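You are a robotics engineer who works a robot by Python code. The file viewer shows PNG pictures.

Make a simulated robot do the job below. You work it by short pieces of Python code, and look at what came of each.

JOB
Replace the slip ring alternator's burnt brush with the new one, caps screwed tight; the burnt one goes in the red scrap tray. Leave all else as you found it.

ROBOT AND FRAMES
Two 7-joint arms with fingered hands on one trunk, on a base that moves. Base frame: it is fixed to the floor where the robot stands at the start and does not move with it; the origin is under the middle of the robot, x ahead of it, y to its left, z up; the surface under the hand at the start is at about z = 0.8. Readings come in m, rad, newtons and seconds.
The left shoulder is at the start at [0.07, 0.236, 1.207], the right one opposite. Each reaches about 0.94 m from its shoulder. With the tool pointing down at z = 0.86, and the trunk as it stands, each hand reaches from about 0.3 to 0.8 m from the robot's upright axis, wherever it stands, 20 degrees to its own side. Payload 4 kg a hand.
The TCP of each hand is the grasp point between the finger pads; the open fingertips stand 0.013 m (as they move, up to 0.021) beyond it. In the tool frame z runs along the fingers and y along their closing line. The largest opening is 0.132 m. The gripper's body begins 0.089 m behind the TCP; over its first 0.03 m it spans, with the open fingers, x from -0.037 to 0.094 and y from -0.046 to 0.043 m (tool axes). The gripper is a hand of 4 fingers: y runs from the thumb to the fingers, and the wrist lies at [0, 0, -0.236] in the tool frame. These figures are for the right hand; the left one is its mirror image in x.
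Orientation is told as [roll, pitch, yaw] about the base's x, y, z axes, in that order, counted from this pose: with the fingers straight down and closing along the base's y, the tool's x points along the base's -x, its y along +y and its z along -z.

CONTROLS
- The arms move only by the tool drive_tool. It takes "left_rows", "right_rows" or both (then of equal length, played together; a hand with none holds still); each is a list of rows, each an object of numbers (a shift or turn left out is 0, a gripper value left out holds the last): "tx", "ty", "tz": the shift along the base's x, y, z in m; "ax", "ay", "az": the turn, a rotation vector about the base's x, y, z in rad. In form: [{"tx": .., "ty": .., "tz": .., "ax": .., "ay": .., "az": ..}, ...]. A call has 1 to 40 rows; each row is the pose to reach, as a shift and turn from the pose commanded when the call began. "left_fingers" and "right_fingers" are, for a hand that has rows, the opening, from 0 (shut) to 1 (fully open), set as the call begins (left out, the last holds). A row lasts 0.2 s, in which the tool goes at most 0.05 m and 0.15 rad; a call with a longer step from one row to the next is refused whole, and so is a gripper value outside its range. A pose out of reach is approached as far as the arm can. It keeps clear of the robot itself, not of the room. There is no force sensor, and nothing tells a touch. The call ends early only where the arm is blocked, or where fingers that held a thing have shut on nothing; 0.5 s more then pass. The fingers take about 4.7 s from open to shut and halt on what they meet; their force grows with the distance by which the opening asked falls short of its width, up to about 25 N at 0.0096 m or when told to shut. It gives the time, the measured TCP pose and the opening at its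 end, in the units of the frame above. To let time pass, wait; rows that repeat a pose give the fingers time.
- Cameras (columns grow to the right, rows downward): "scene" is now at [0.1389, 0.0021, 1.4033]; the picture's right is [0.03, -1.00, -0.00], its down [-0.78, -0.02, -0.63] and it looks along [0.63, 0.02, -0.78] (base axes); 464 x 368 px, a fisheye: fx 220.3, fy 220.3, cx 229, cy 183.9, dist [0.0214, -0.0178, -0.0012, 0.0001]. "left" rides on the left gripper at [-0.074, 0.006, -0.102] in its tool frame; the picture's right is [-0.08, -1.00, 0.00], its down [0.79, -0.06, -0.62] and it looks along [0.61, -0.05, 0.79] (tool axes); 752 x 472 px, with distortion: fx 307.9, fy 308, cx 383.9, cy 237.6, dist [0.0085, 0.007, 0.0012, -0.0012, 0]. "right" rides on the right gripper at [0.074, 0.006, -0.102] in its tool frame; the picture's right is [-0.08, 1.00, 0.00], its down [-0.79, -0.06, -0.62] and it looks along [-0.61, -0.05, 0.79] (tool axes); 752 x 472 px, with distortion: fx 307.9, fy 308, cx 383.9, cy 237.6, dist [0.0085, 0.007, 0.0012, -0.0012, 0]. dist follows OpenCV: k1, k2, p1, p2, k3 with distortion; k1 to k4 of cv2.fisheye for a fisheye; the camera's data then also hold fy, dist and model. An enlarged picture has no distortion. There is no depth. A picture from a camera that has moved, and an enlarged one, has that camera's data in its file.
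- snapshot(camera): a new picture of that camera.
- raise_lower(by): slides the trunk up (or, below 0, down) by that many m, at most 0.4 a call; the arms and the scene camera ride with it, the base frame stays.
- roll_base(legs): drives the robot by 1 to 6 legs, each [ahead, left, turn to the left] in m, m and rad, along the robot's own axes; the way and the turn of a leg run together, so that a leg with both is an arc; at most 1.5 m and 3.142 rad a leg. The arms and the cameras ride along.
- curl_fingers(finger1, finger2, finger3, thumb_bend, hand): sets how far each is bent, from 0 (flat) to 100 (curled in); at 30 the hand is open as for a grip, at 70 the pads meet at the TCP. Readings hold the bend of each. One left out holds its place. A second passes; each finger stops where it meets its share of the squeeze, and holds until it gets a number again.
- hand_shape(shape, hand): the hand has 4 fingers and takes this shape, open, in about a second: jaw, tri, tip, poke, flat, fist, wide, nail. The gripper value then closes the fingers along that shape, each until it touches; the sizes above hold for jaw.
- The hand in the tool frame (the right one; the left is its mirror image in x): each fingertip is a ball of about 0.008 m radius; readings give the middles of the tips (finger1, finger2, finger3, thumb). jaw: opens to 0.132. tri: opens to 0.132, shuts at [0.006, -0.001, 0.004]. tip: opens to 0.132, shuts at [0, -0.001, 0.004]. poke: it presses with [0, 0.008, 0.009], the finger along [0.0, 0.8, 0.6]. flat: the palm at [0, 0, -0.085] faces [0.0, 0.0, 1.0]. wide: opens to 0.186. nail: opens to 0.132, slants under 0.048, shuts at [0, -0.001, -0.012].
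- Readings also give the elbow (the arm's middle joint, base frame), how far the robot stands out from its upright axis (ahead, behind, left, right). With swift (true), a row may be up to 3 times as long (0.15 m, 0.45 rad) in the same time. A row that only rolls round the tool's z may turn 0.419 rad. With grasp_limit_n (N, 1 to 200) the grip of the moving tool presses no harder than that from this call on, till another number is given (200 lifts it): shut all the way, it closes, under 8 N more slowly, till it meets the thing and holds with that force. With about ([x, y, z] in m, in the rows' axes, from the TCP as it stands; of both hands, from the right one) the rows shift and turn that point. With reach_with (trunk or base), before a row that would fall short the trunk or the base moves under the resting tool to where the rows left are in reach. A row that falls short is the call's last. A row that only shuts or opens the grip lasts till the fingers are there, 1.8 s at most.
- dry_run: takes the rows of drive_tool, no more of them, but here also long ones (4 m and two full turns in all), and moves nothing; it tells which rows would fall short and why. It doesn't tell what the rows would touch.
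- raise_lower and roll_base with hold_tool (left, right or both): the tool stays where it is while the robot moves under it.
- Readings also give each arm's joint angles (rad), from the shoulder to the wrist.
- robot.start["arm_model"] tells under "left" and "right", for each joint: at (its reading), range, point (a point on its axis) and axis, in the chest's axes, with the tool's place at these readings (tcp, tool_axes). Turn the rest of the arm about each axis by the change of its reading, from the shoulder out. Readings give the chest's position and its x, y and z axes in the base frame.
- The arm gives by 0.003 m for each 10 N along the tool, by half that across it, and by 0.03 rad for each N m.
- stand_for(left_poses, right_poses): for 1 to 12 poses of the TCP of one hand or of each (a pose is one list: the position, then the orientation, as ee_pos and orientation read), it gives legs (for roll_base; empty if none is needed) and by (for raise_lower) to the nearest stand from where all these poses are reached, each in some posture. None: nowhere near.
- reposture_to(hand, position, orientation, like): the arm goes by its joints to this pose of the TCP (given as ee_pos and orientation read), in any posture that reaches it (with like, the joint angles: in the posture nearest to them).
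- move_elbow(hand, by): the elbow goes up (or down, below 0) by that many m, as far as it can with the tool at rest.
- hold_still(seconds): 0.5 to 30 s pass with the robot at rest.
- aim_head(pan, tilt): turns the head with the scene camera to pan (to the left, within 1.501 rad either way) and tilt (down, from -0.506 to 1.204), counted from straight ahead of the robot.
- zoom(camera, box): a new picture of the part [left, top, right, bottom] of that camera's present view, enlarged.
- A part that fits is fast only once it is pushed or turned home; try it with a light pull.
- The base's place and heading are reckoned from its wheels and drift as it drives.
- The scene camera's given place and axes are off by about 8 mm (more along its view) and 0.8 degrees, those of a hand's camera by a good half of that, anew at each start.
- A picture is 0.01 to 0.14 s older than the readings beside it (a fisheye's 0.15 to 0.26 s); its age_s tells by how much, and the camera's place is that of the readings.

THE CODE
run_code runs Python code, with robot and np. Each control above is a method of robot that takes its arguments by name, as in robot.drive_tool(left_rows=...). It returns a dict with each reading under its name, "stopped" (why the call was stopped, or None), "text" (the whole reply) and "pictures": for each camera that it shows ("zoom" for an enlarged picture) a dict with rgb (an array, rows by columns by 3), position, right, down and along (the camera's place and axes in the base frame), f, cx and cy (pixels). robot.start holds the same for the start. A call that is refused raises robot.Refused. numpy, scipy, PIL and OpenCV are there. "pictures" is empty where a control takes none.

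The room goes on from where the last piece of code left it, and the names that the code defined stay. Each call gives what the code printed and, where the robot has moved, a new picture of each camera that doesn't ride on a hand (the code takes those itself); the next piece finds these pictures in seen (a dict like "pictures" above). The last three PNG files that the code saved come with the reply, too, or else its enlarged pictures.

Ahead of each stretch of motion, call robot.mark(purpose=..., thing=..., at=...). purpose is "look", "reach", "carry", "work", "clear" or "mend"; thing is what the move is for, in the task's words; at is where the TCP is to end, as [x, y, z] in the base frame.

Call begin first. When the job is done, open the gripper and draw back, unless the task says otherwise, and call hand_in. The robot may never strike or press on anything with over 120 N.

Request:
begin()

```text
The code runs in /workdir/runs/start0.
time: 0.0
left_ee_pos: [0.6358, 0.2184, 1.1616]
left_orientation: [-0.001, 0.005, -0.001]
left_gripper_width: 0.132
left_shape: jaw
left_bend: [30.0, 30.0, 30.0, 30.0]
left_fingertips: [[-0.0227, 0.0738, 0.0052], [-0.0004, 0.0734, 0.0047], [0.0226, 0.0745, 0.0055], [0.0, -0.0764, 0.0038]]
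left_joint angles: [2.347, 0.154, -2.482, 1.014, -1.457, 1.016, -2.595]
left_elbow: [0.3339, 0.2708, 1.4317]
right_ee_pos: [0.616, -0.3096, 1.1628]
right_orientation: [-0.002, -0.001, 0.0]
right_gripper_width: 0.1317
right_shape: jaw
right_bend: [30.0, 30.0, 30.0, 30.0]
right_fingertips: [[0.023, 0.0742, 0.0053], [-0.0006, 0.0739, 0.0052], [-0.0228, 0.0745, 0.0054], [0.0001, -0.075, 0.0039]]
right_joint angles: [2.365, -0.141, 2.334, 1.119, 1.459, 0.949, 2.429]
right_elbow: [0.3304, -0.2095, 1.4357]
trunk travel left (down, up): [-0.686, 0.254]
robot x, y, heading: [-0.0031, -0.0016, 0.0]
stands out: [0.736, 0.288, 0.351, 0.424]
chest position: [0.0056, -0.0003, 1.2067]
chest axes: [[1.0, 0.0, -0.0042], [0.0, 1.0, 0.0001], [0.0042, -0.0001, 1.0]]
head pan, tilt: [0.028, 0.89]
at 0 s; pictures: scene
```

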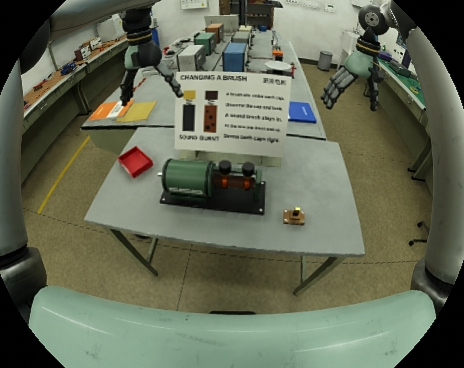

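```python
from PIL import Image
def save(p,name): Image.fromarray(np.asarray(p['rgb']).astype('uint8')).save(name)
print(robot.start.keys())
z1=robot.zoom(camera='scene',box=[165,60,305,170]); 
z2=robot.zoom(camera='scene',box=[150,140,280,230]); 
z3=robot.zoom(camera='scene',box=[265,190,325,240]); 
for z in (z1,z2,z3):
    p=z['pictures']['zoom']; print({k:(v if k!='rgb' else v.shape) for k,v in p.items()})
print(z1['text'])
print(robot.start['arm_model'])
```

```text
dict_keys(['stopped', 'text', 'time', 'left_ee_pos', 'left_orientation', 'left_gripper_width', 'left_shape', 'left_bend', 'left_fingertips', 'left_joint angles', 'left_elbow', 'right_ee_pos', 'right_orientation', 'right_gripper_width', 'right_shape', 'right_bend', 'right_fingertips', 'right_joint angles', 'right_elbow', 'trunk travel left (down, up)', 'robot x, y, heading', 'stands out', 'chest position', 'chest axes', 'head pan, tilt', 'pictures', 'arm_model'])
{'position': array([0.1389, 0.0021, 1.4033]), 'right': array([ 2.810e-02, -9.996e-01, -2.000e-04]), 'down': array([-0.7794, -0.0218, -0.6261]), 'along': array([ 0.6259,  0.0178, -0.7797]), 'f': 630.0, 'cx': 210.3, 'cy': 458.3, 'age_s': 0.172, 'rgb': (464, 464, 3)}
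{'position': array([0.1389, 0.0021, 1.4033]), 'right': array([ 2.810e-02, -9.996e-01, -2.000e-04]), 'down': array([-0.7794, -0.0218, -0.6261]), 'along': array([ 0.6259,  0.0178, -0.7797]), 'f': 750.8, 'cx': 284.7, 'cy': 227.6, 'age_s': 0.172, 'rgb': (464, 464, 3)}
{'position': array([0.1389, 0.0021, 1.4033]), 'right': array([ 2.810e-02, -9.996e-01, -2.000e-04]), 'down': array([-0.7794, -0.0218, -0.6261]), 'along': array([ 0.6259,  0.0178, -0.7797]), 'f': 1500.2, 'cx': -247.7, 'cy': 2.9, 'age_s': 0.172, 'rgb': (464, 464, 3)}
2.86 times; it has an f, cx and cy of its own
{'left': {'at': [2.34677, 0.15341, -2.48221, 1.01404, -1.45665, 1.01631, -2.59583], 'range': [[-1.15192, 2.96706], [-0.40143, 2.56563], [-2.56563, 2.56563], [0.03491, 2.51327], [-1.46608, 1.46608], [-2.00713, 2.00713], [-3.00197, 3.00197]], 'point': [[0.0649, 0.1624, 0.0005], [0.0649, 0.2357, 0.0005], [0.1381, 0.2516, 0.073], [0.3284, 0.2698, 0.2264], [0.5889, 0.1625, 0.2382], [0.6238, 0.2195, 0.1971], [0.6242, 0.2195, 0.1421]], 'axis': [[0.0, -1.0, 0.0001], [-0.7034, 0.0001, 0.7108], [-0.7024, -0.1529, -0.6951], [0.3451, 0.781, -0.5205], [-0.2674, -0.4498, -0.8522], [-0.8545, 0.5194, -0.0061], [-0.0072, -0.0001, 1.0]], 'slides': [False, False, False, False, False, False, False], 'tcp': [0.6255, 0.2196, -0.0392], 'tool_axes': [[-1.0, 0.0004, -0.0072], [0.0004, 1.0, 0.0001], [0.0072, 0.0001, -1.0]]}, 'right': {'at': [2.36527, -0.14207, 2.33368, 1.11911, 1.45962, 0.95016, 2.4288], 'range': [[-1.15192, 2.96706], [-0.40143, 2.56563], [-2.56563, 2.56563], [0.03491, 2.51327], [-1.46608, 1.46608], [-2.00713, 2.00713], [-3.00197, 3.00197]], 'point': [[0.0649, -0.1621, 0.0006], [0.0649, -0.2354, 0.0006], [0.1369, -0.2206, 0.0745], [0.3226, -0.2086, 0.2341], [0.5616, -0.3579, 0.2434], [0.6037, -0.3096, 0.1981], [0.6041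, -0.3096, 0.1431]], 'axis': [[0.0, -1.0, 0.0001], [0.7164, -0.0001, -0.6977], [0.6907, 0.1417, 0.7092], [0.4496, 0.684, -0.5745], [0.3741, 0.4398, 0.8165], [-0.7562, 0.6543, -0.006], [0.0079, 0.0, -1.0]], 'slides': [False, False, False, False, False, False, False], 'tcp': [0.6056, -0.3096, -0.0382], 'tool_axes': [[-1.0, 0.0005, -0.0079], [0.0005, 1.0, 0.0], [0.0079, 0.0, -1.0]]}}
at 0 s; pictures: 002_zoom.png, 003_zoom.png, 004_zoom.png
```

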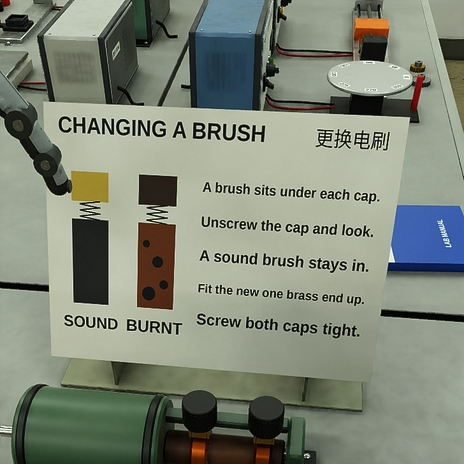

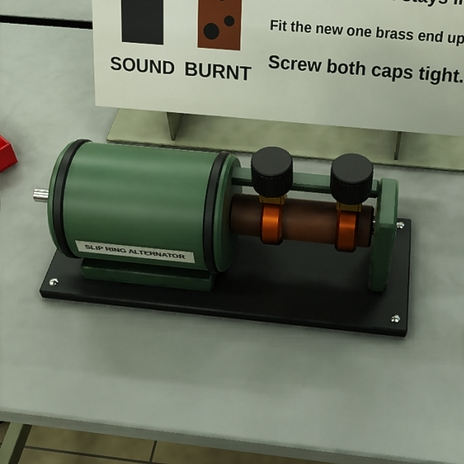

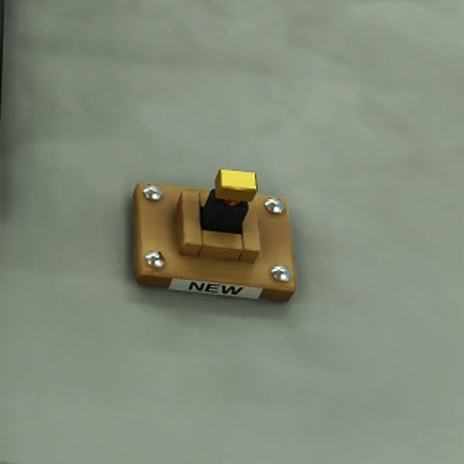

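```python
L0=robot.snapshot(camera='left')['pictures']['left']; R0=robot.snapshot(camera='right')['pictures']['right']
save(L0,'L0.png'); save(R0,'R0.png')
for p in (L0,R0): print({k:(v if k!='rgb' else v.shape) for k,v in p.items()})
z4=robot.zoom(camera='scene',box=[200,145,275,205])['pictures']['zoom']
Image.fromarray(z4['rgb']).resize((928,928),Image.LANCZOS).save('z4.png')
print({k:(v if k!='rgb' else v.shape) for k,v in z4.items()})
```

```text
{'position': array([0.7092, 0.2256, 1.2642]), 'right': array([ 7.66e-02, -9.97e-01, -2.00e-04]), 'down': array([-0.7843, -0.0605,  0.6175]), 'along': array([-0.6156, -0.0471, -0.7865]), 'f': 307.9, 'cx': 383.9, 'cy': 237.6, 'fy': 308.0, 'dist': array([ 0.0085,  0.007 ,  0.0012, -0.0012,  0.    ]), 'model': 'radial', 'age_s': 0.088, 'rgb': (472, 752, 3)}
{'position': array([ 0.5411, -0.3039,  1.2653]), 'right': array([ 7.710e-02,  9.971e-01, -3.000e-04]), 'down': array([ 0.7849, -0.0606,  0.6166]), 'along': array([ 0.6147, -0.0479, -0.7873]), 'f': 307.9, 'cx': 383.9, 'cy': 237.6, 'fy': 308.0, 'dist': array([ 0.0085,  0.007 ,  0.0012, -0.0012,  0.    ]), 'model': 'radial', 'age_s': 0.097, 'rgb': (472, 752, 3)}
{'position': array([0.1389, 0.0021, 1.4033]), 'right': array([ 2.810e-02, -9.996e-01, -2.000e-04]), 'down': array([-0.7794, -0.0218, -0.6261]), 'along': array([ 0.6259,  0.0178, -0.7797]), 'f': 1334.9, 'cx': 178.3, 'cy': 287.7, 'age_s': 0.172, 'rgb': (464, 464, 3)}
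at 0 s; pictures: L0.png, R0.png, z4.png
```

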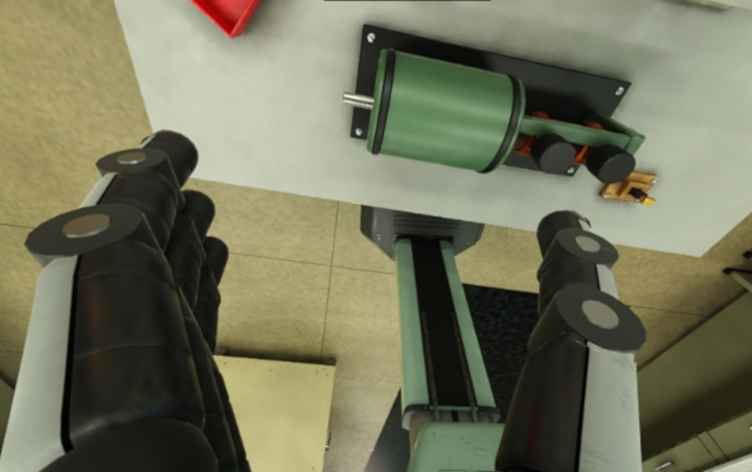

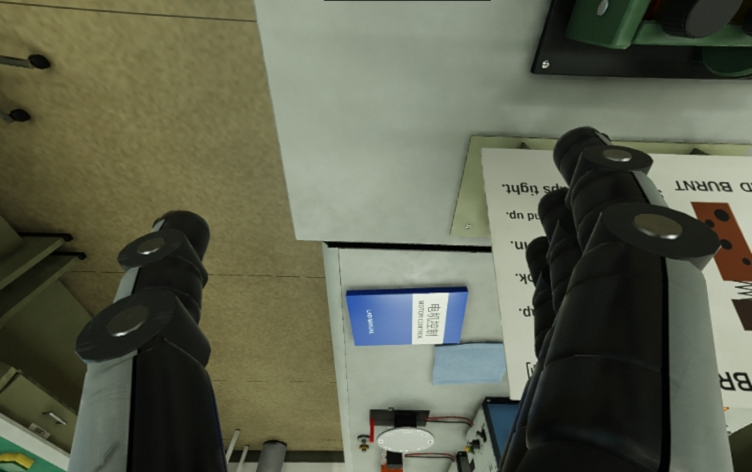

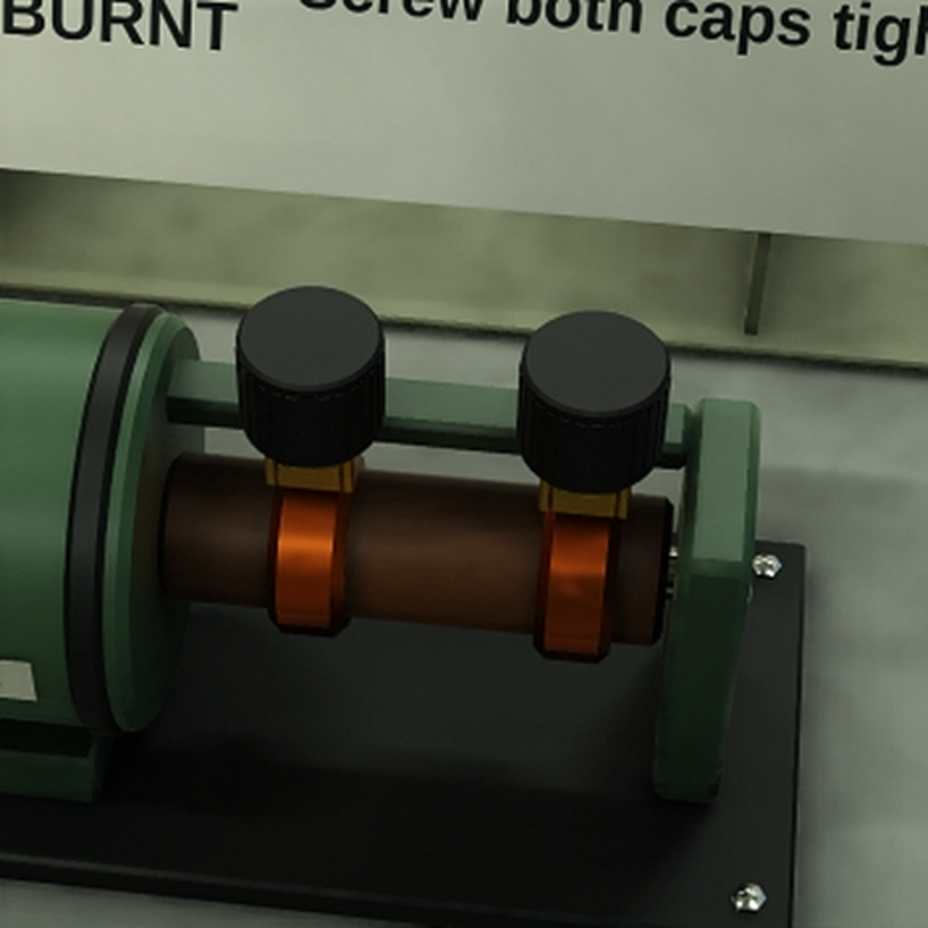

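```python
import cv2
def info(p): return {k:(v if k!='rgb' else v.shape) for k,v in p.items()}
def Z(cam,box,name=None,s=1):
    p=robot.zoom(camera=cam,box=box)['pictures']['zoom']
    if name:
        im=Image.fromarray(p['rgb'])
        if s!=1: im=im.resize((im.width*s,im.height*s),Image.LANCZOS)
        im.save(name)
    return p
zl1=Z('left',[515,100,675,210],'zl1.png',2)
zl2=Z('left',[330,10,650,210],'zl2.png',2)
zr1=Z('right',[520,0,752,140],'zr1.png',2)
print(info(zl1),info(zl2),info(zr1))
```

```text
{'position': array([0.7092, 0.2256, 1.2642]), 'right': array([ 7.66e-02, -9.97e-01, -2.00e-04]), 'down': array([-0.7843, -0.0605,  0.6175]), 'along': array([-0.6156, -0.0471, -0.7865]), 'f': 1322.7, 'cx': -524.6, 'cy': 590.1, 'age_s': 0.088, 'rgb': (472, 752, 3)} {'position': array([0.7092, 0.2256, 1.2642]), 'right': array([ 7.66e-02, -9.97e-01, -2.00e-04]), 'down': array([-0.7843, -0.0605,  0.6175]), 'along': array([-0.6156, -0.0471, -0.7865]), 'f': 727.9, 'cx': 127.2, 'cy': 535.9, 'age_s': 0.088, 'rgb': (472, 752, 3)} {'position': array([ 0.5411, -0.3039,  1.2653]), 'right': array([ 7.710e-02,  9.971e-01, -3.000e-04]), 'down': array([ 0.7849, -0.0606,  0.6166]), 'along': array([ 0.6147, -0.0479, -0.7873]), 'f': 1030.6, 'cx': -453.0, 'cy': 790.4, 'age_s': 0.097, 'rgb': (472, 752, 3)}
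at 0 s; pictures: zl1.png, zl2.png, zr1.png
```

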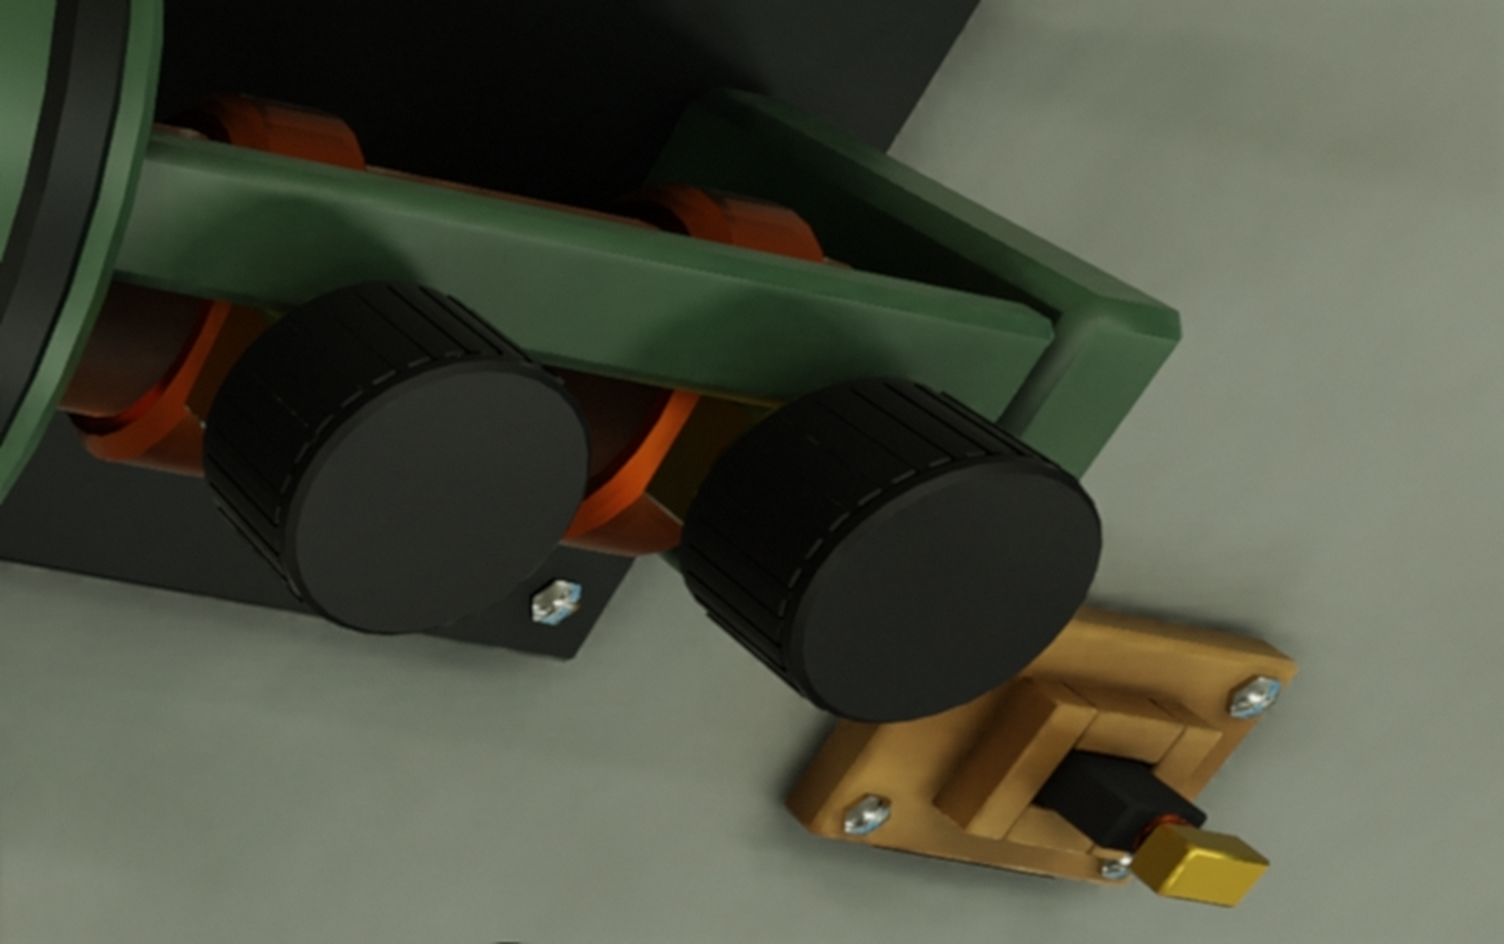

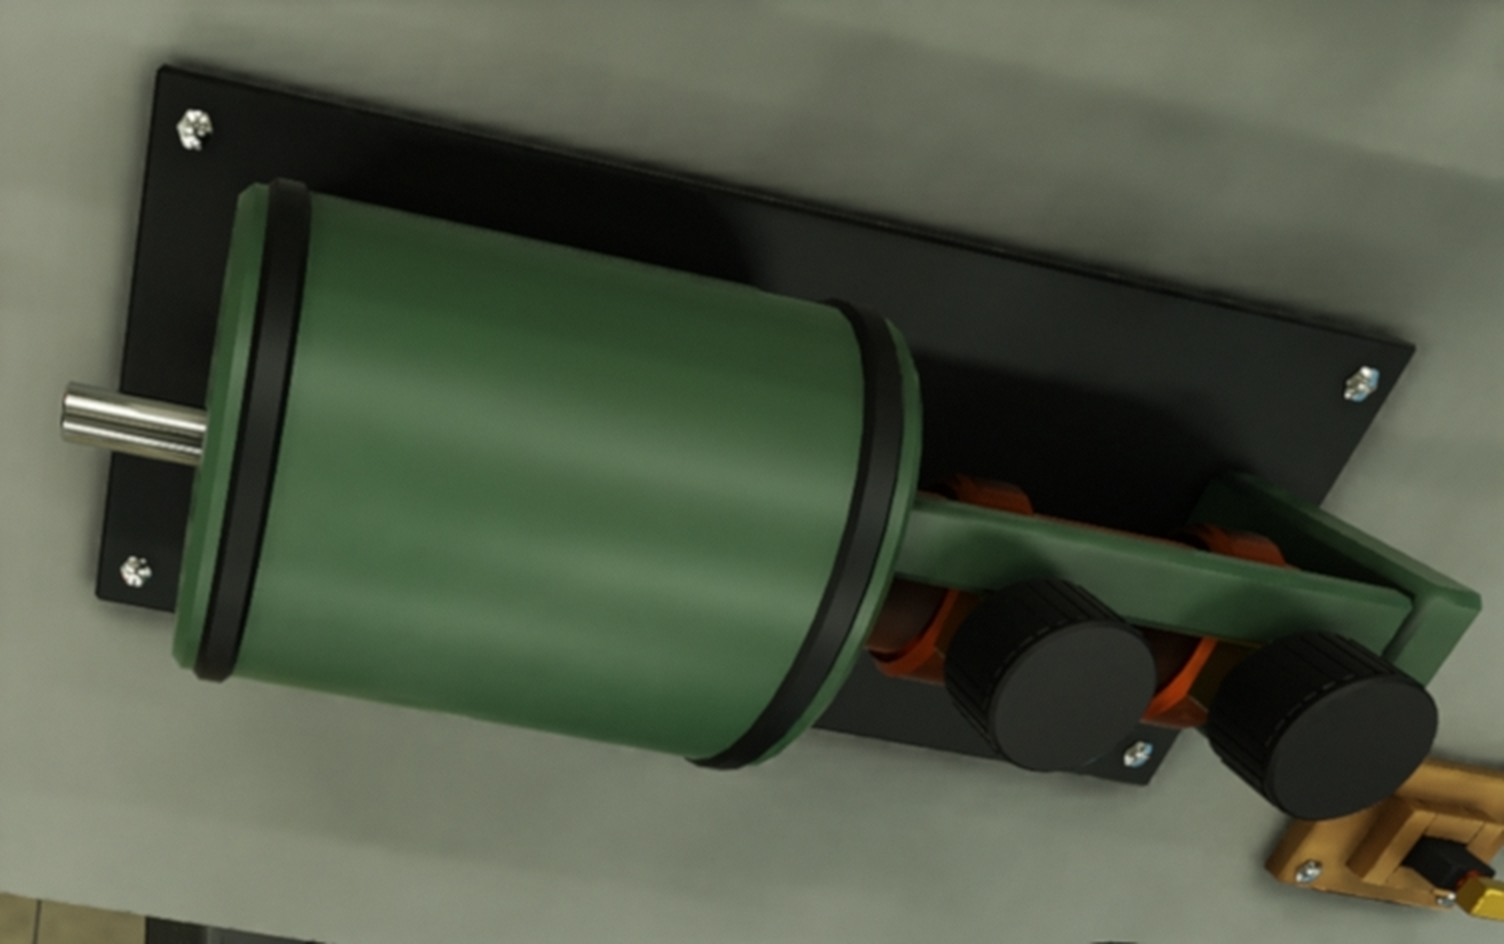

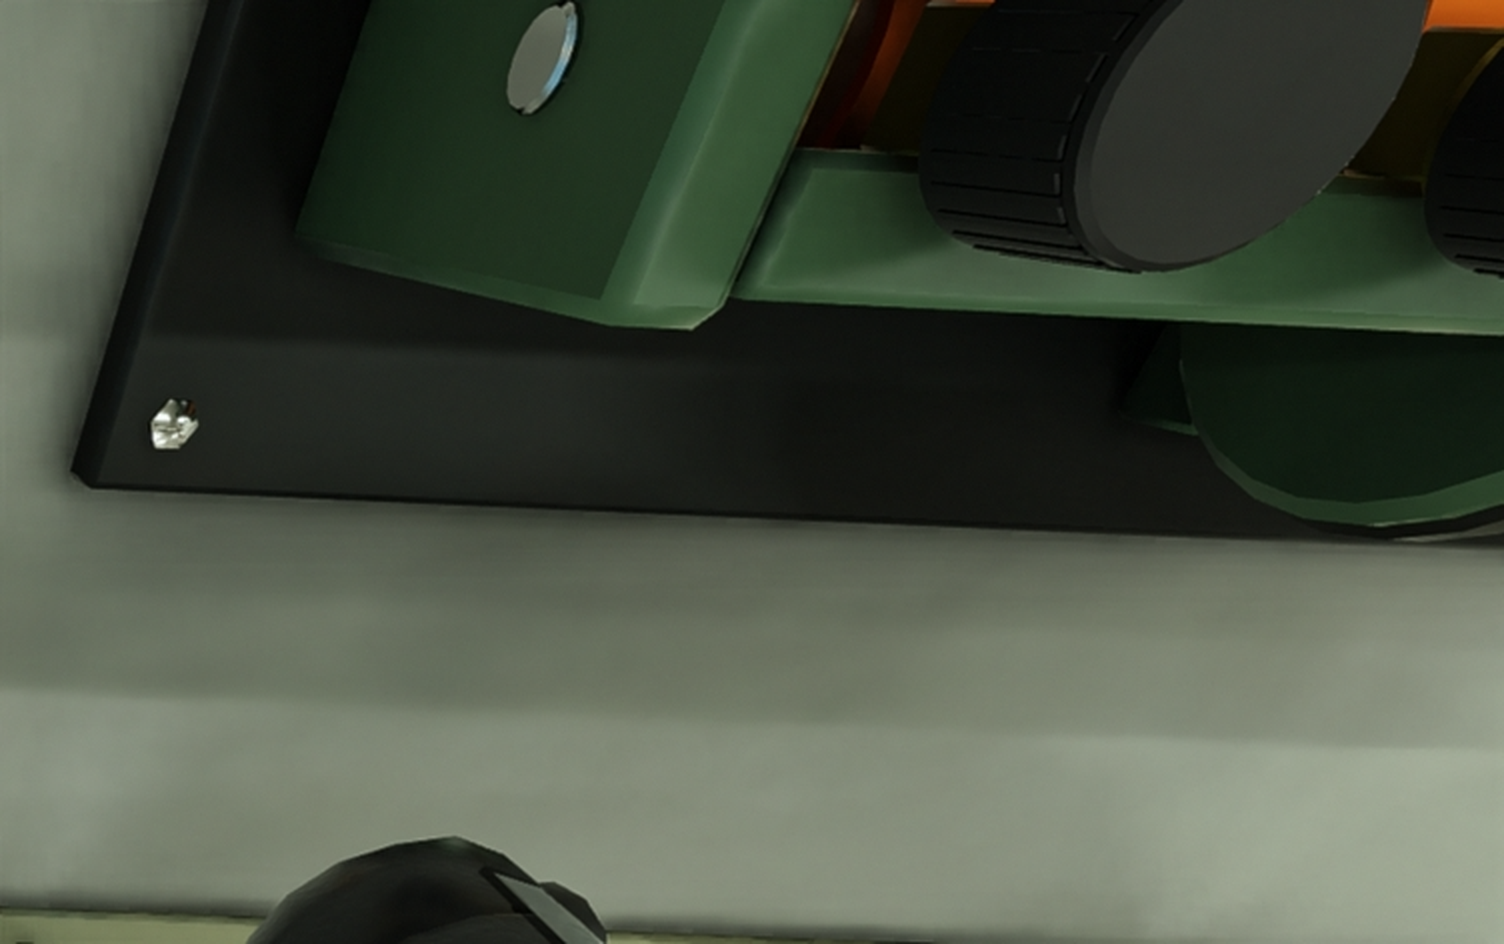

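```python
def ray(p,u,v,s=1):
    u=(u+0.5)/s-0.5; v=(v+0.5)/s-0.5
    if 'dist' in p:
        K=np.array([[p['f'],0,p['cx']],[0,p.get('fy',p['f']),p['cy']],[0,0,1]])
        pt=np.array([[[u,v]]],float)
        if len(p['dist'])==4: x,y=cv2.fisheye.undistortPoints(pt,K,np.array(p['dist']))[0,0]
        else: x,y=cv2.undistortPoints(pt,K,np.array(p['dist']))[0,0]
    else:
        x=(u-p['cx'])/p['f']; y=(v-p['cy'])/p['f']
    d=p['right']*x+p['down']*y+p['along']
    return np.array(p['position']),d/np.linalg.norm(d)
def tri(rs):
    A=np.zeros((3,3));b=np.zeros(3)
    for o,d in rs:
        M=np.eye(3)-np.outer(d,d);A+=M;b+=M@o
    X=np.linalg.solve(A,b)
    return X,[round(float(np.linalg.norm(np.cross(X-o,d))),4) for o,d in rs]
def onz(r,z):
    o,d=r; return o+d*(z-o[2])/d[2]
np.set_printoptions(precision=4,suppress=True)
Z1,Z2,Z3=[z['pictures']['zoom'] for z in (z1,z2,z3)]
obs={
'capA':[(z4,310,337,2),(zl1,440,498,2)],
'capB':[(z4,596,363,2),(zl1,950,591,2)],
'bBR':[(z4,767,565,2),(zl2,1360,384,2),(zr1,174,423,2)],
'bFR':[(z4,749,897,2),(zl1,556,602,2)],
'bFL':[(Z2,53,283,1),(zl2,135,571,2)],
'brass':[(Z3,238,179,1),(zl1,1213,876,2)],
'nBR':[(Z3,274,205,1),(zl1,1253,696,2)],
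'nFL':[(Z3,154,259,1),(zl1,866,814,2)],
'nFR':[(Z3,281,274,1),(zl1,1116,866,2)],
}
for k,v in obs.items(): print(k,*tri([ray(*o) for o in v]))
print(tri([ray(*o) for o in obs['bBR'][1:]]))
zt=Z('scene',[105,135,165,190],'zt.png',2)
zn=Z('scene',[278,198,310,230],'zn.png',2)
zc=Z('scene',[212,152,262,196],'zc.png',2)
```

```text
capA [0.5828 0.025  0.942 ] [0.0011, 0.0011]
capB [ 0.5759 -0.044   0.9439] [0.0026, 0.0026]
bBR [ 0.6278 -0.1012  0.8072] [0.0026, 0.0028, 0.0025]
bFR [ 0.5124 -0.0898  0.8082] [0.0004, 0.0004]
bFL [0.5475 0.2459 0.7987] [0.0061, 0.0061]
brass [ 0.4896 -0.1978  0.855 ] [0.0019, 0.0019]
nBR [ 0.5044 -0.2279  0.8103] [0.0018, 0.0018]
nFL [ 0.4742 -0.1685  0.8106] [0.0012, 0.0012]
nFR [ 0.4674 -0.223   0.812 ] [0.001, 0.001]
(array([ 0.6288, -0.1003,  0.81  ]), [0.0019, 0.0019])
at 0 s; pictures: zt.png, zn.png, zc.png
```

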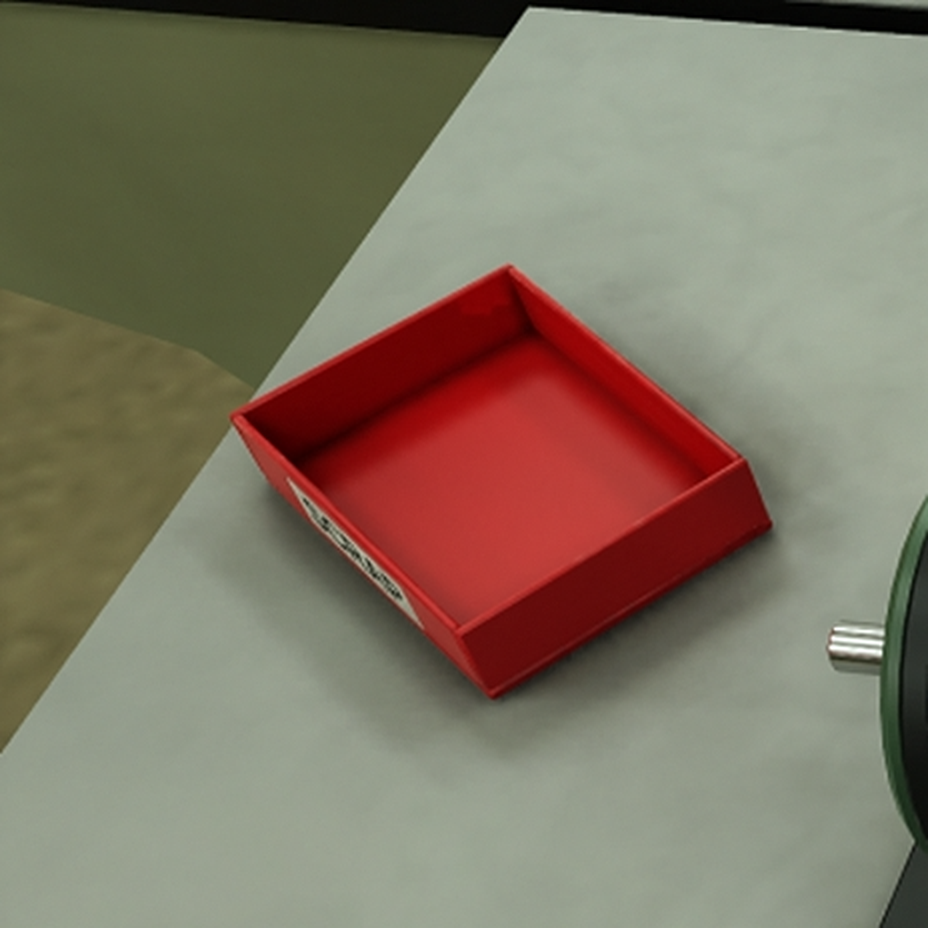

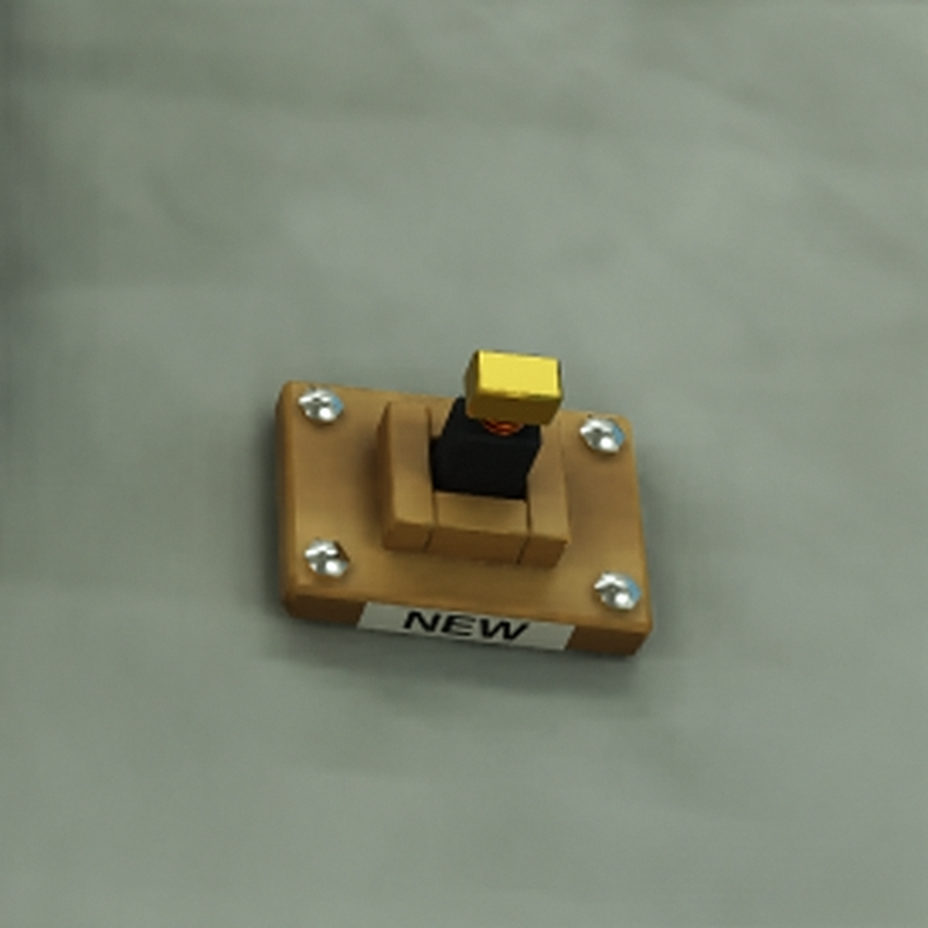

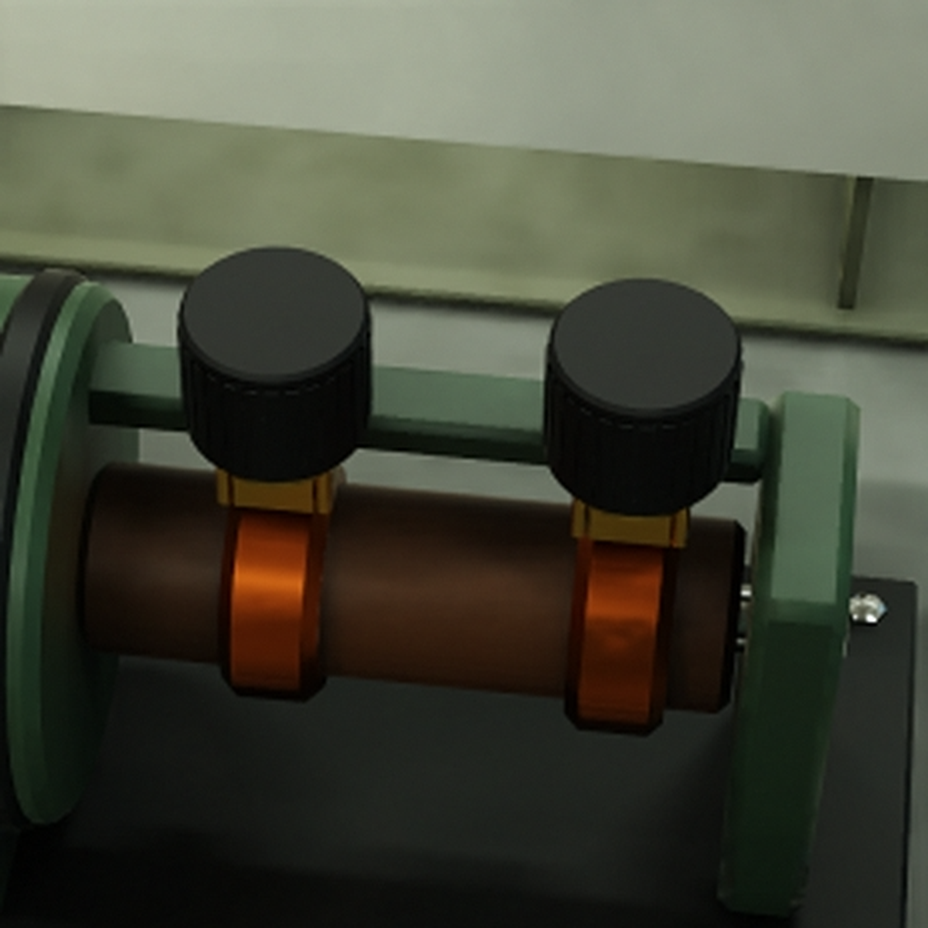

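```python
zhl=Z('scene',[105,20,195,110],'zhl.png',2)
zhr=Z('scene',[310,30,400,120],'zhr.png',2)
zm=Z('scene',[150,148,222,215],'zm.png',2)
```

```text
at 0 s; pictures: zhl.png, zhr.png, zm.png
```

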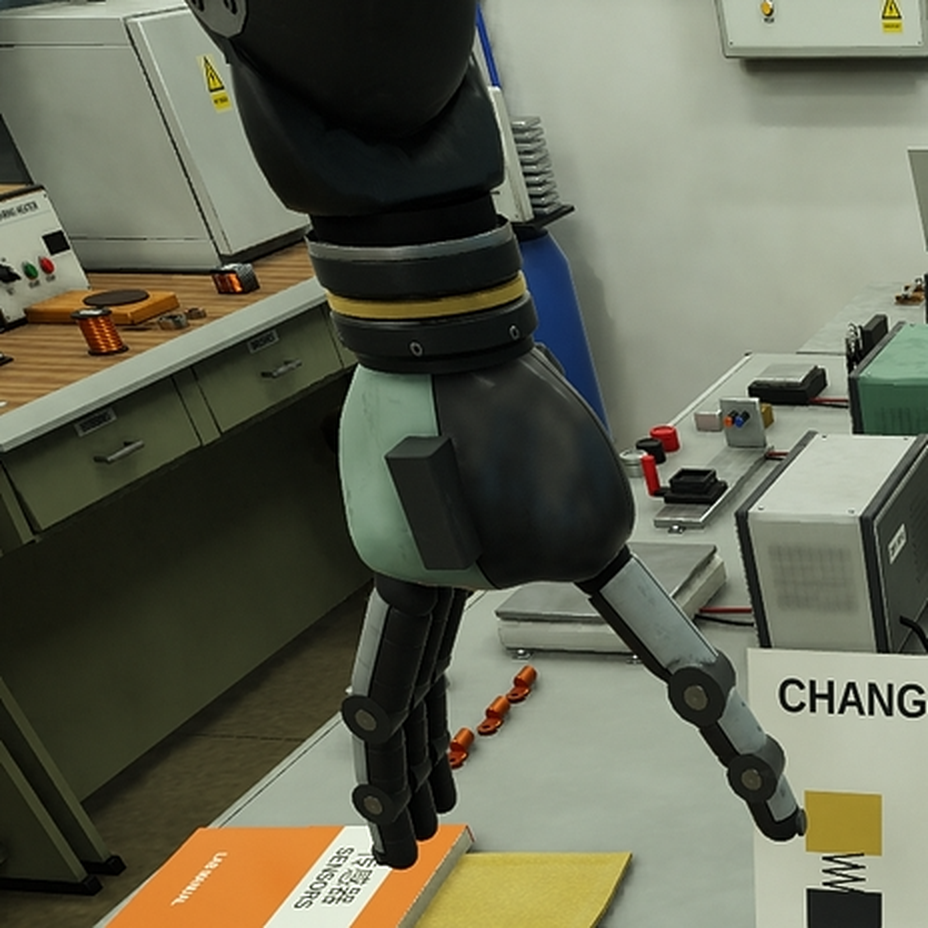

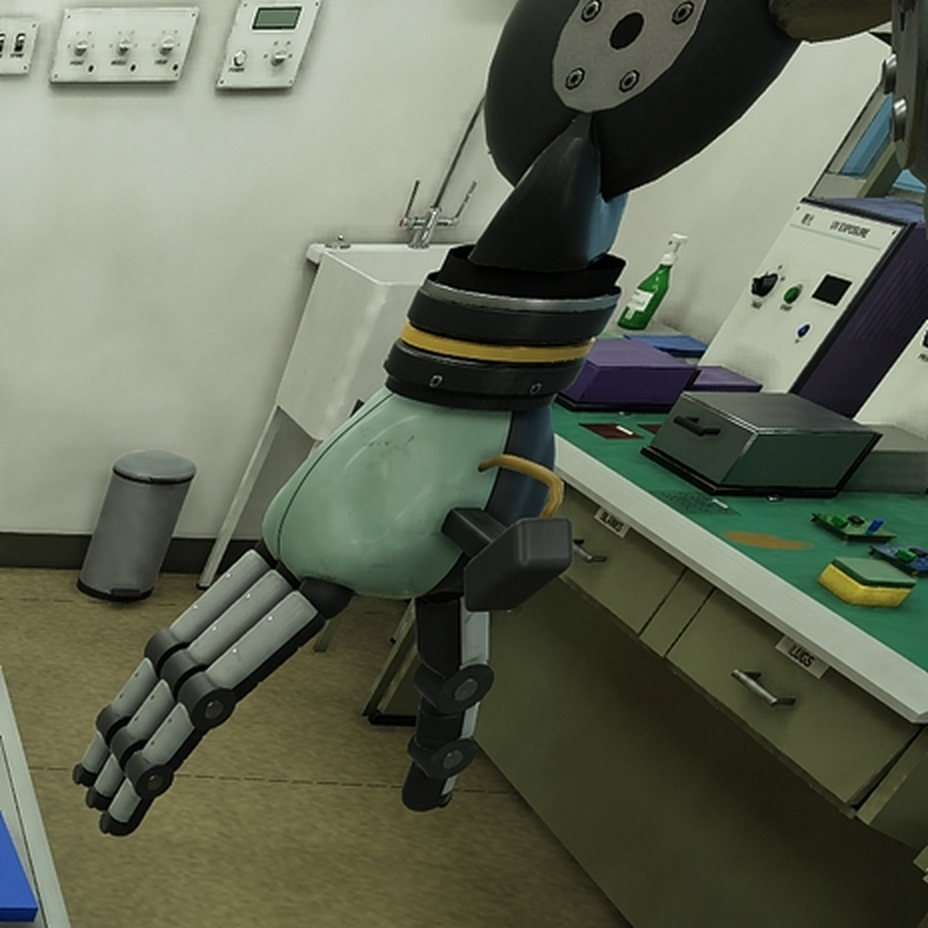

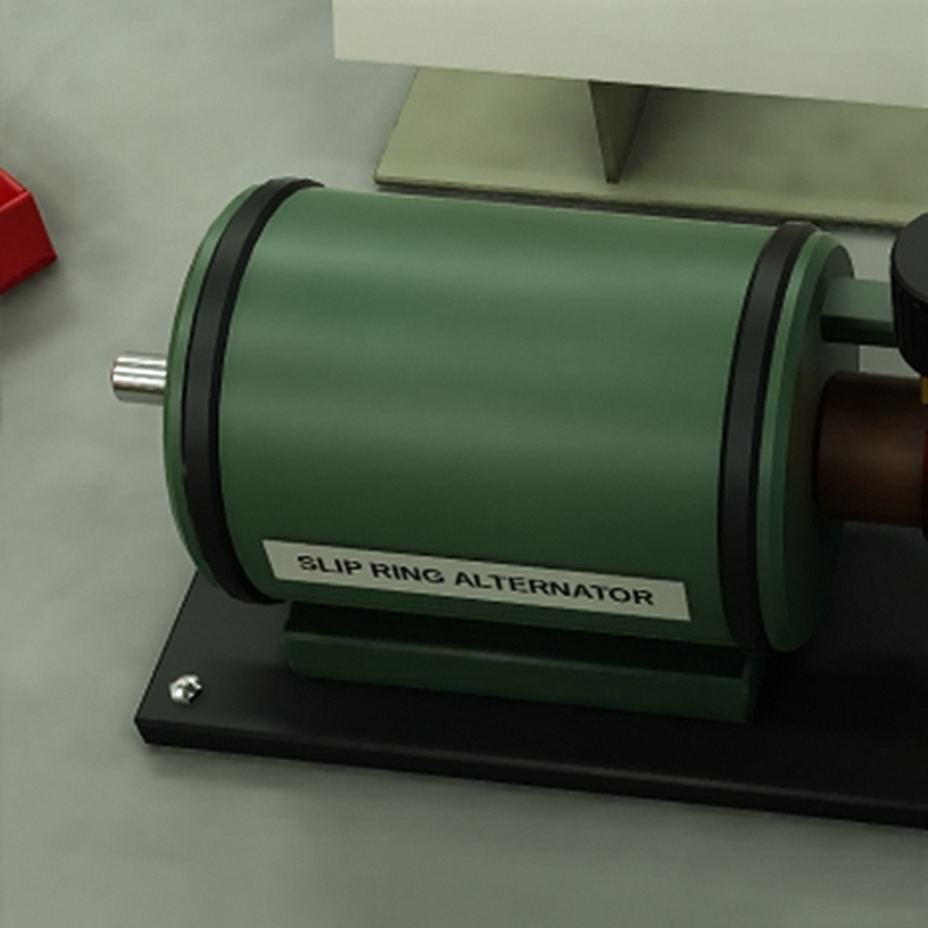

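```python
from scipy.spatial.transform import Rotation as Rot
from PIL import ImageDraw
R00=np.diag([-1.,1,-1])
def Rtool(o): return Rot.from_euler('xyz',o).as_matrix()@R00
def tips(r,h): return np.array(r[h+'_ee_pos'])+np.array(r[h+'_fingertips'])@Rtool(r[h+'_orientation']).T
CAL={c:np.zeros(6) for c in ('scene','left','right')}
def camRT(p,c):
    R=np.c_[p['right'],p['down'],p['along']]
    return R@Rot.from_rotvec(c[3:]).as_matrix(), np.array(p['position'])+R@c[:3]
def fix(p,cam):
    R,t=camRT(p,CAL[cam]); q=dict(p); q.update(position=t,right=R[:,0],down=R[:,1],along=R[:,2]); return q
def proj(p,X,s=1,c=np.zeros(6)):
    R,t=camRT(p,c); x=(np.atleast_2d(X)-t)@R
    if 'dist' in p:
        K=np.array([[p['f'],0,p['cx']],[0,p.get('fy',p['f']),p['cy']],[0,0,1]])
        if len(p['dist'])==4: uv=cv2.fisheye.projectPoints(x[None],np.zeros(3),np.zeros(3),K,np.array(p['dist']))[0][0]
        else: uv=cv2.projectPoints(x,np.zeros(3),np.zeros(3),K,np.array(p['dist']))[0][:,0]
    else: uv=x[:,:2]/x[:,2:]*p['f']+[p['cx'],p['cy']]
    return (uv+0.5)*s-0.5
def sphere(p,X,r=0.008,n=40):
    d=X-p['position']; d/=np.linalg.norm(d); a=np.cross(d,[0,0.3,1]);a/=np.linalg.norm(a);b=np.cross(d,a)
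    t=np.linspace(0,2*np.pi,n); return X+r*(np.outer(np.cos(t),a)+np.outer(np.sin(t),b))
def circ(X,r,n=48):
    t=np.linspace(0,2*np.pi,n); return np.array(X)+r*np.c_[np.cos(t),np.sin(t),0*t]
def overlay(p,pts,name,s=2,gamma=1.0,col=(255,0,0)):
    a=(255*(p['rgb']/255.)**gamma).astype('uint8')
    im=Image.fromarray(a); im=im.resize((im.width*s,im.height*s),Image.LANCZOS); d=ImageDraw.Draw(im)
    for P in pts:
        for u,v in proj(p,np.array(P,float),s): d.ellipse([u-1,v-1,u+1,v+1],fill=col)
    if name: im.save(name)
    return im
S=robot.start
a=overlay(zhl,[sphere(zhl,t) for t in tips(S,'left')],None,4,0.7).crop((600,1400,1856,1856))
b=overlay(zhr,[sphere(zhr,t) for t in tips(S,'right')],None,4,0.7).crop((0,1350,1256,1806))
im=Image.new('RGB',(1256,912)); im.paste(a,(0,0)); im.paste(b,(0,456)); im.save('o1.png')
ftl=Z('left',[100,60,640,400]); ftr=Z('right',[120,60,660,400])
overlay(ftl,[sphere(ftl,t) for t in tips(S,'left')],'o2.png',2,0.6)
overlay(ftr,[sphere(ftr,t) for t in tips(S,'right')],'o3.png',2,0.6)
```

```text
at 0 s; pictures: o1.png, o2.png, o3.png
```

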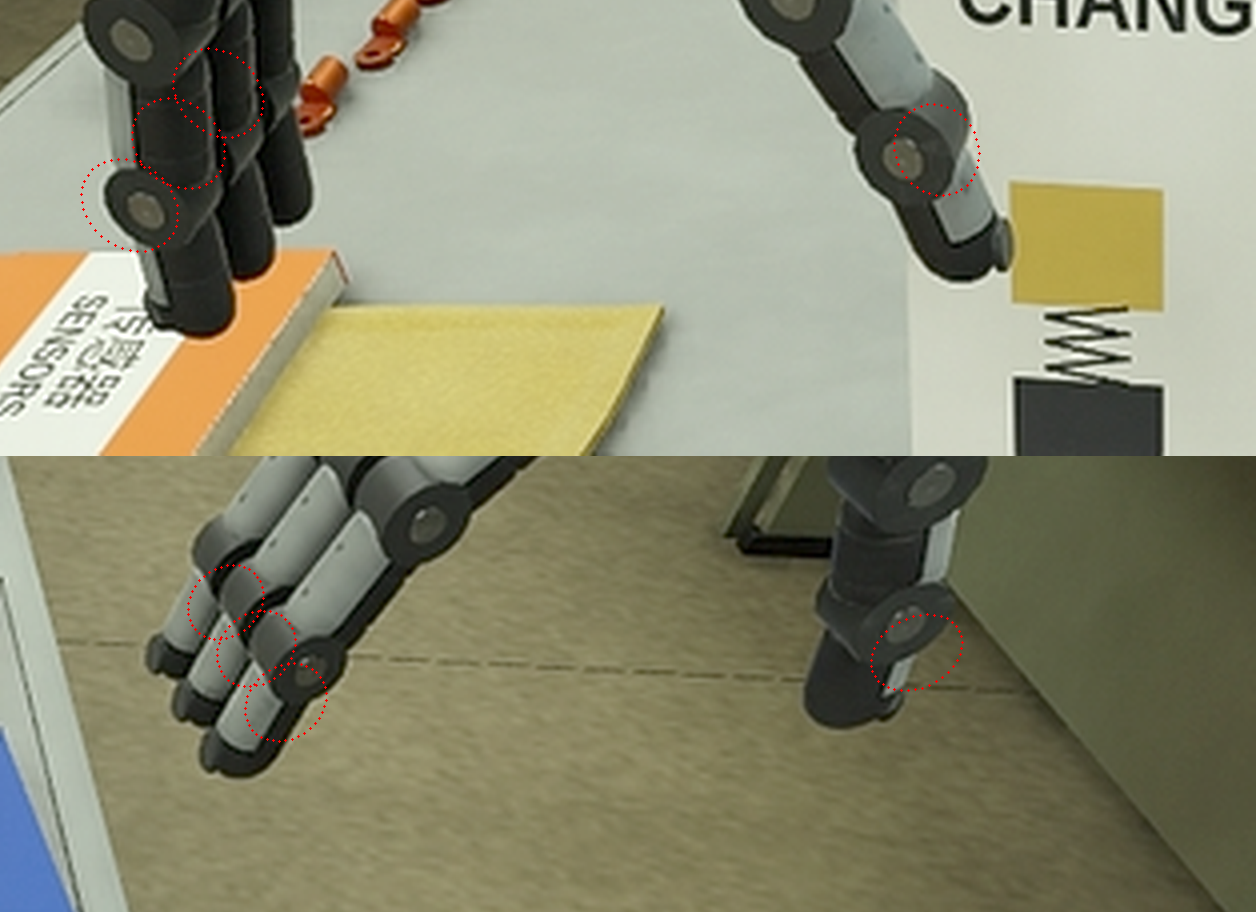

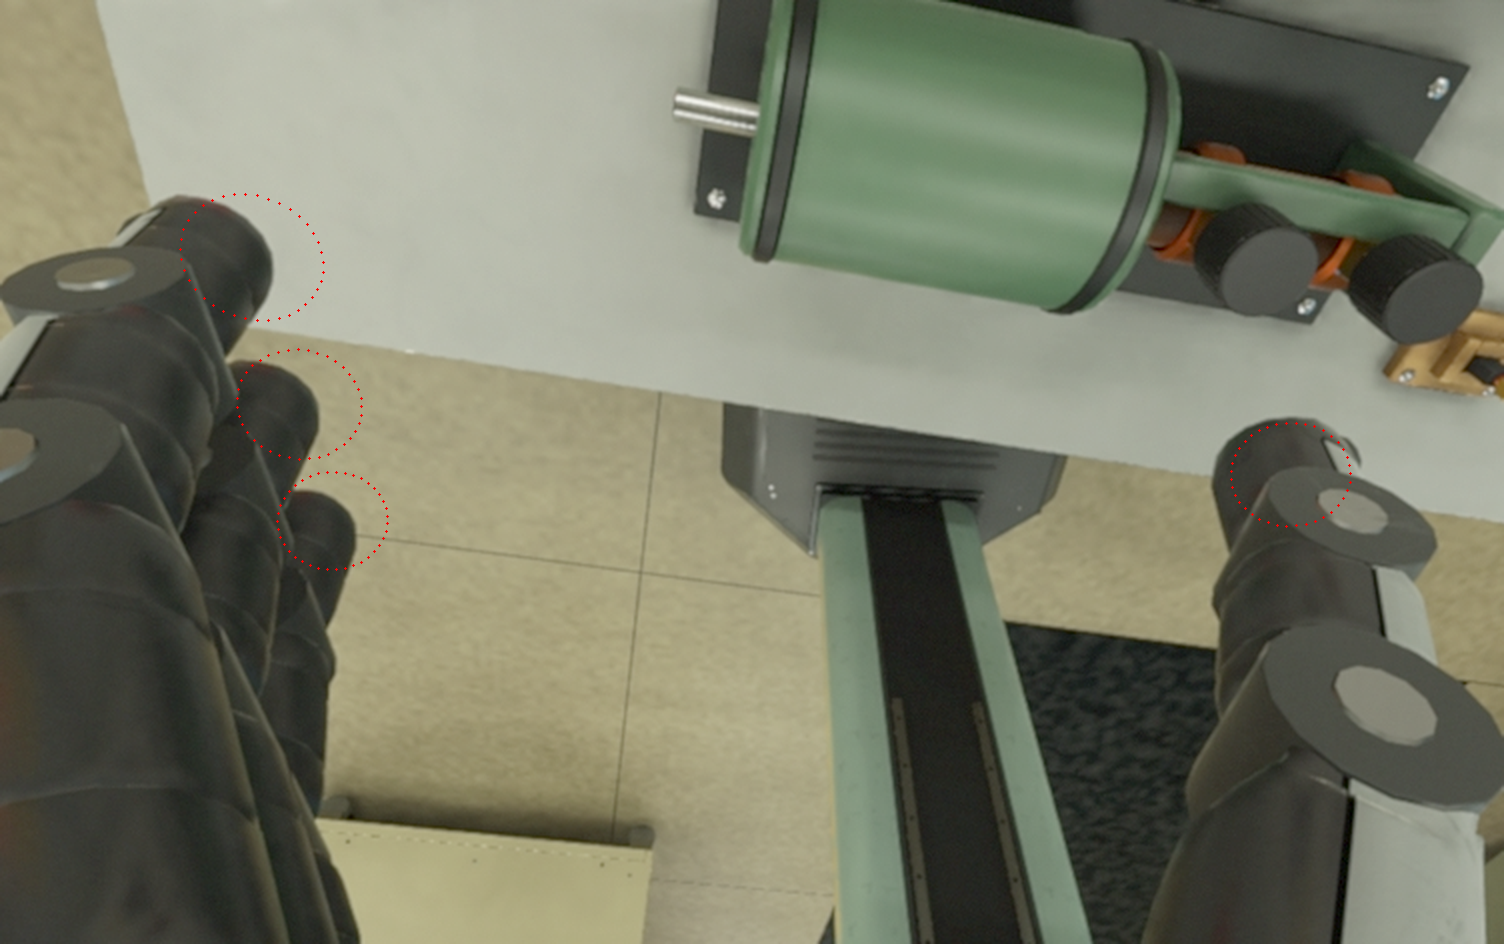

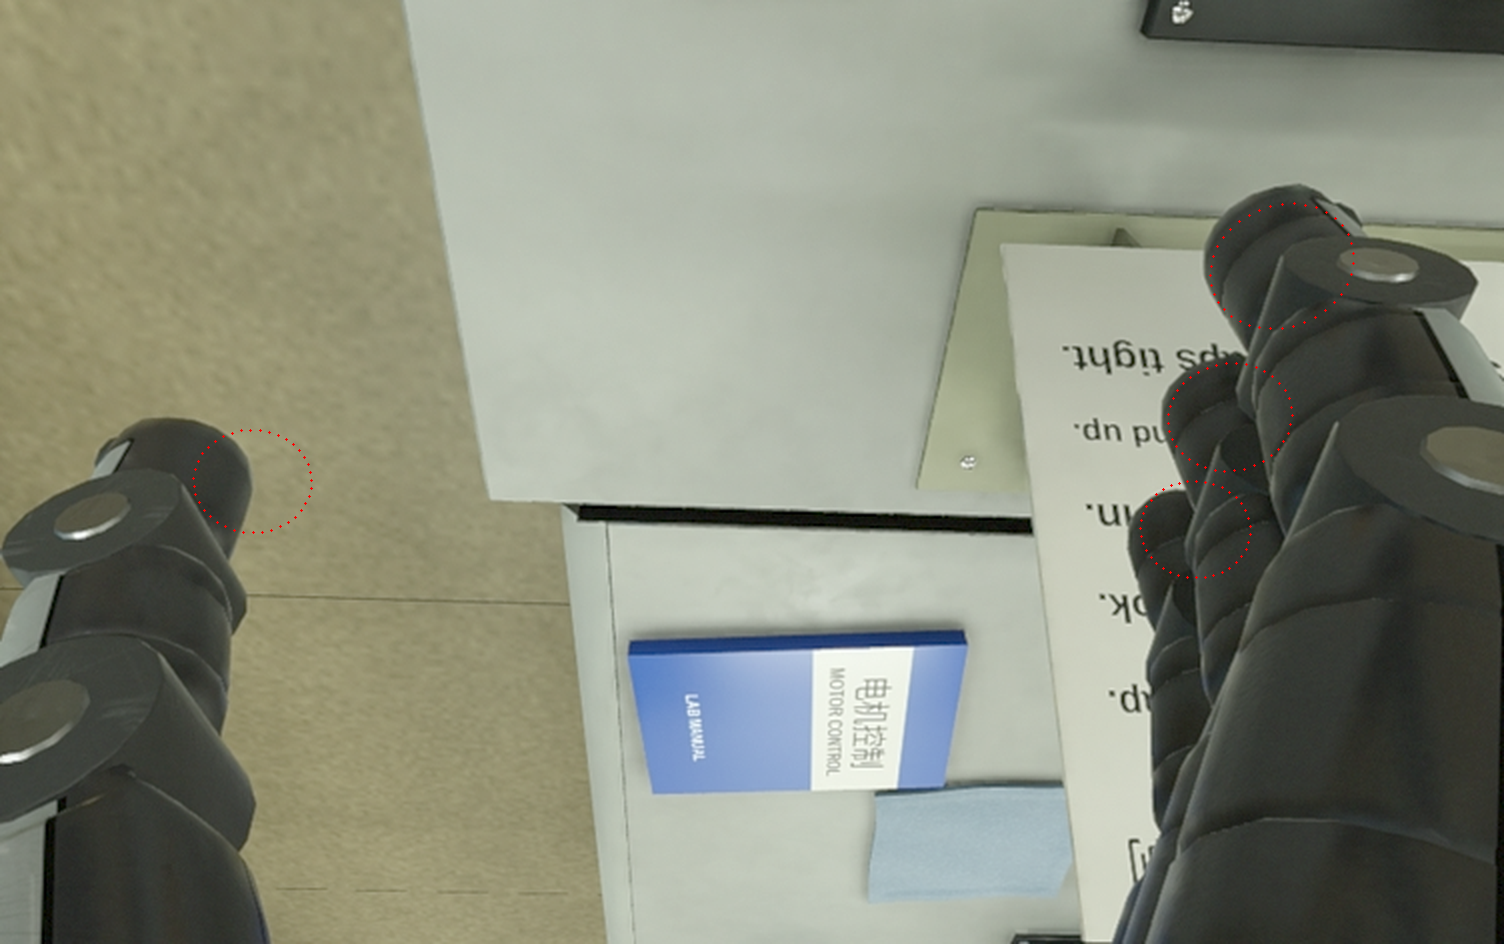

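```python
zs1=Z('scene',[265,90,350,175],'zs1.png',2)
zr2=Z('right',[280,120,560,360],'zr2.png',2)
zl3=Z('left',[180,0,420,150],'zl3.png',2)
```

```text
at 0 s; pictures: zs1.png, zr2.png, zl3.png
```

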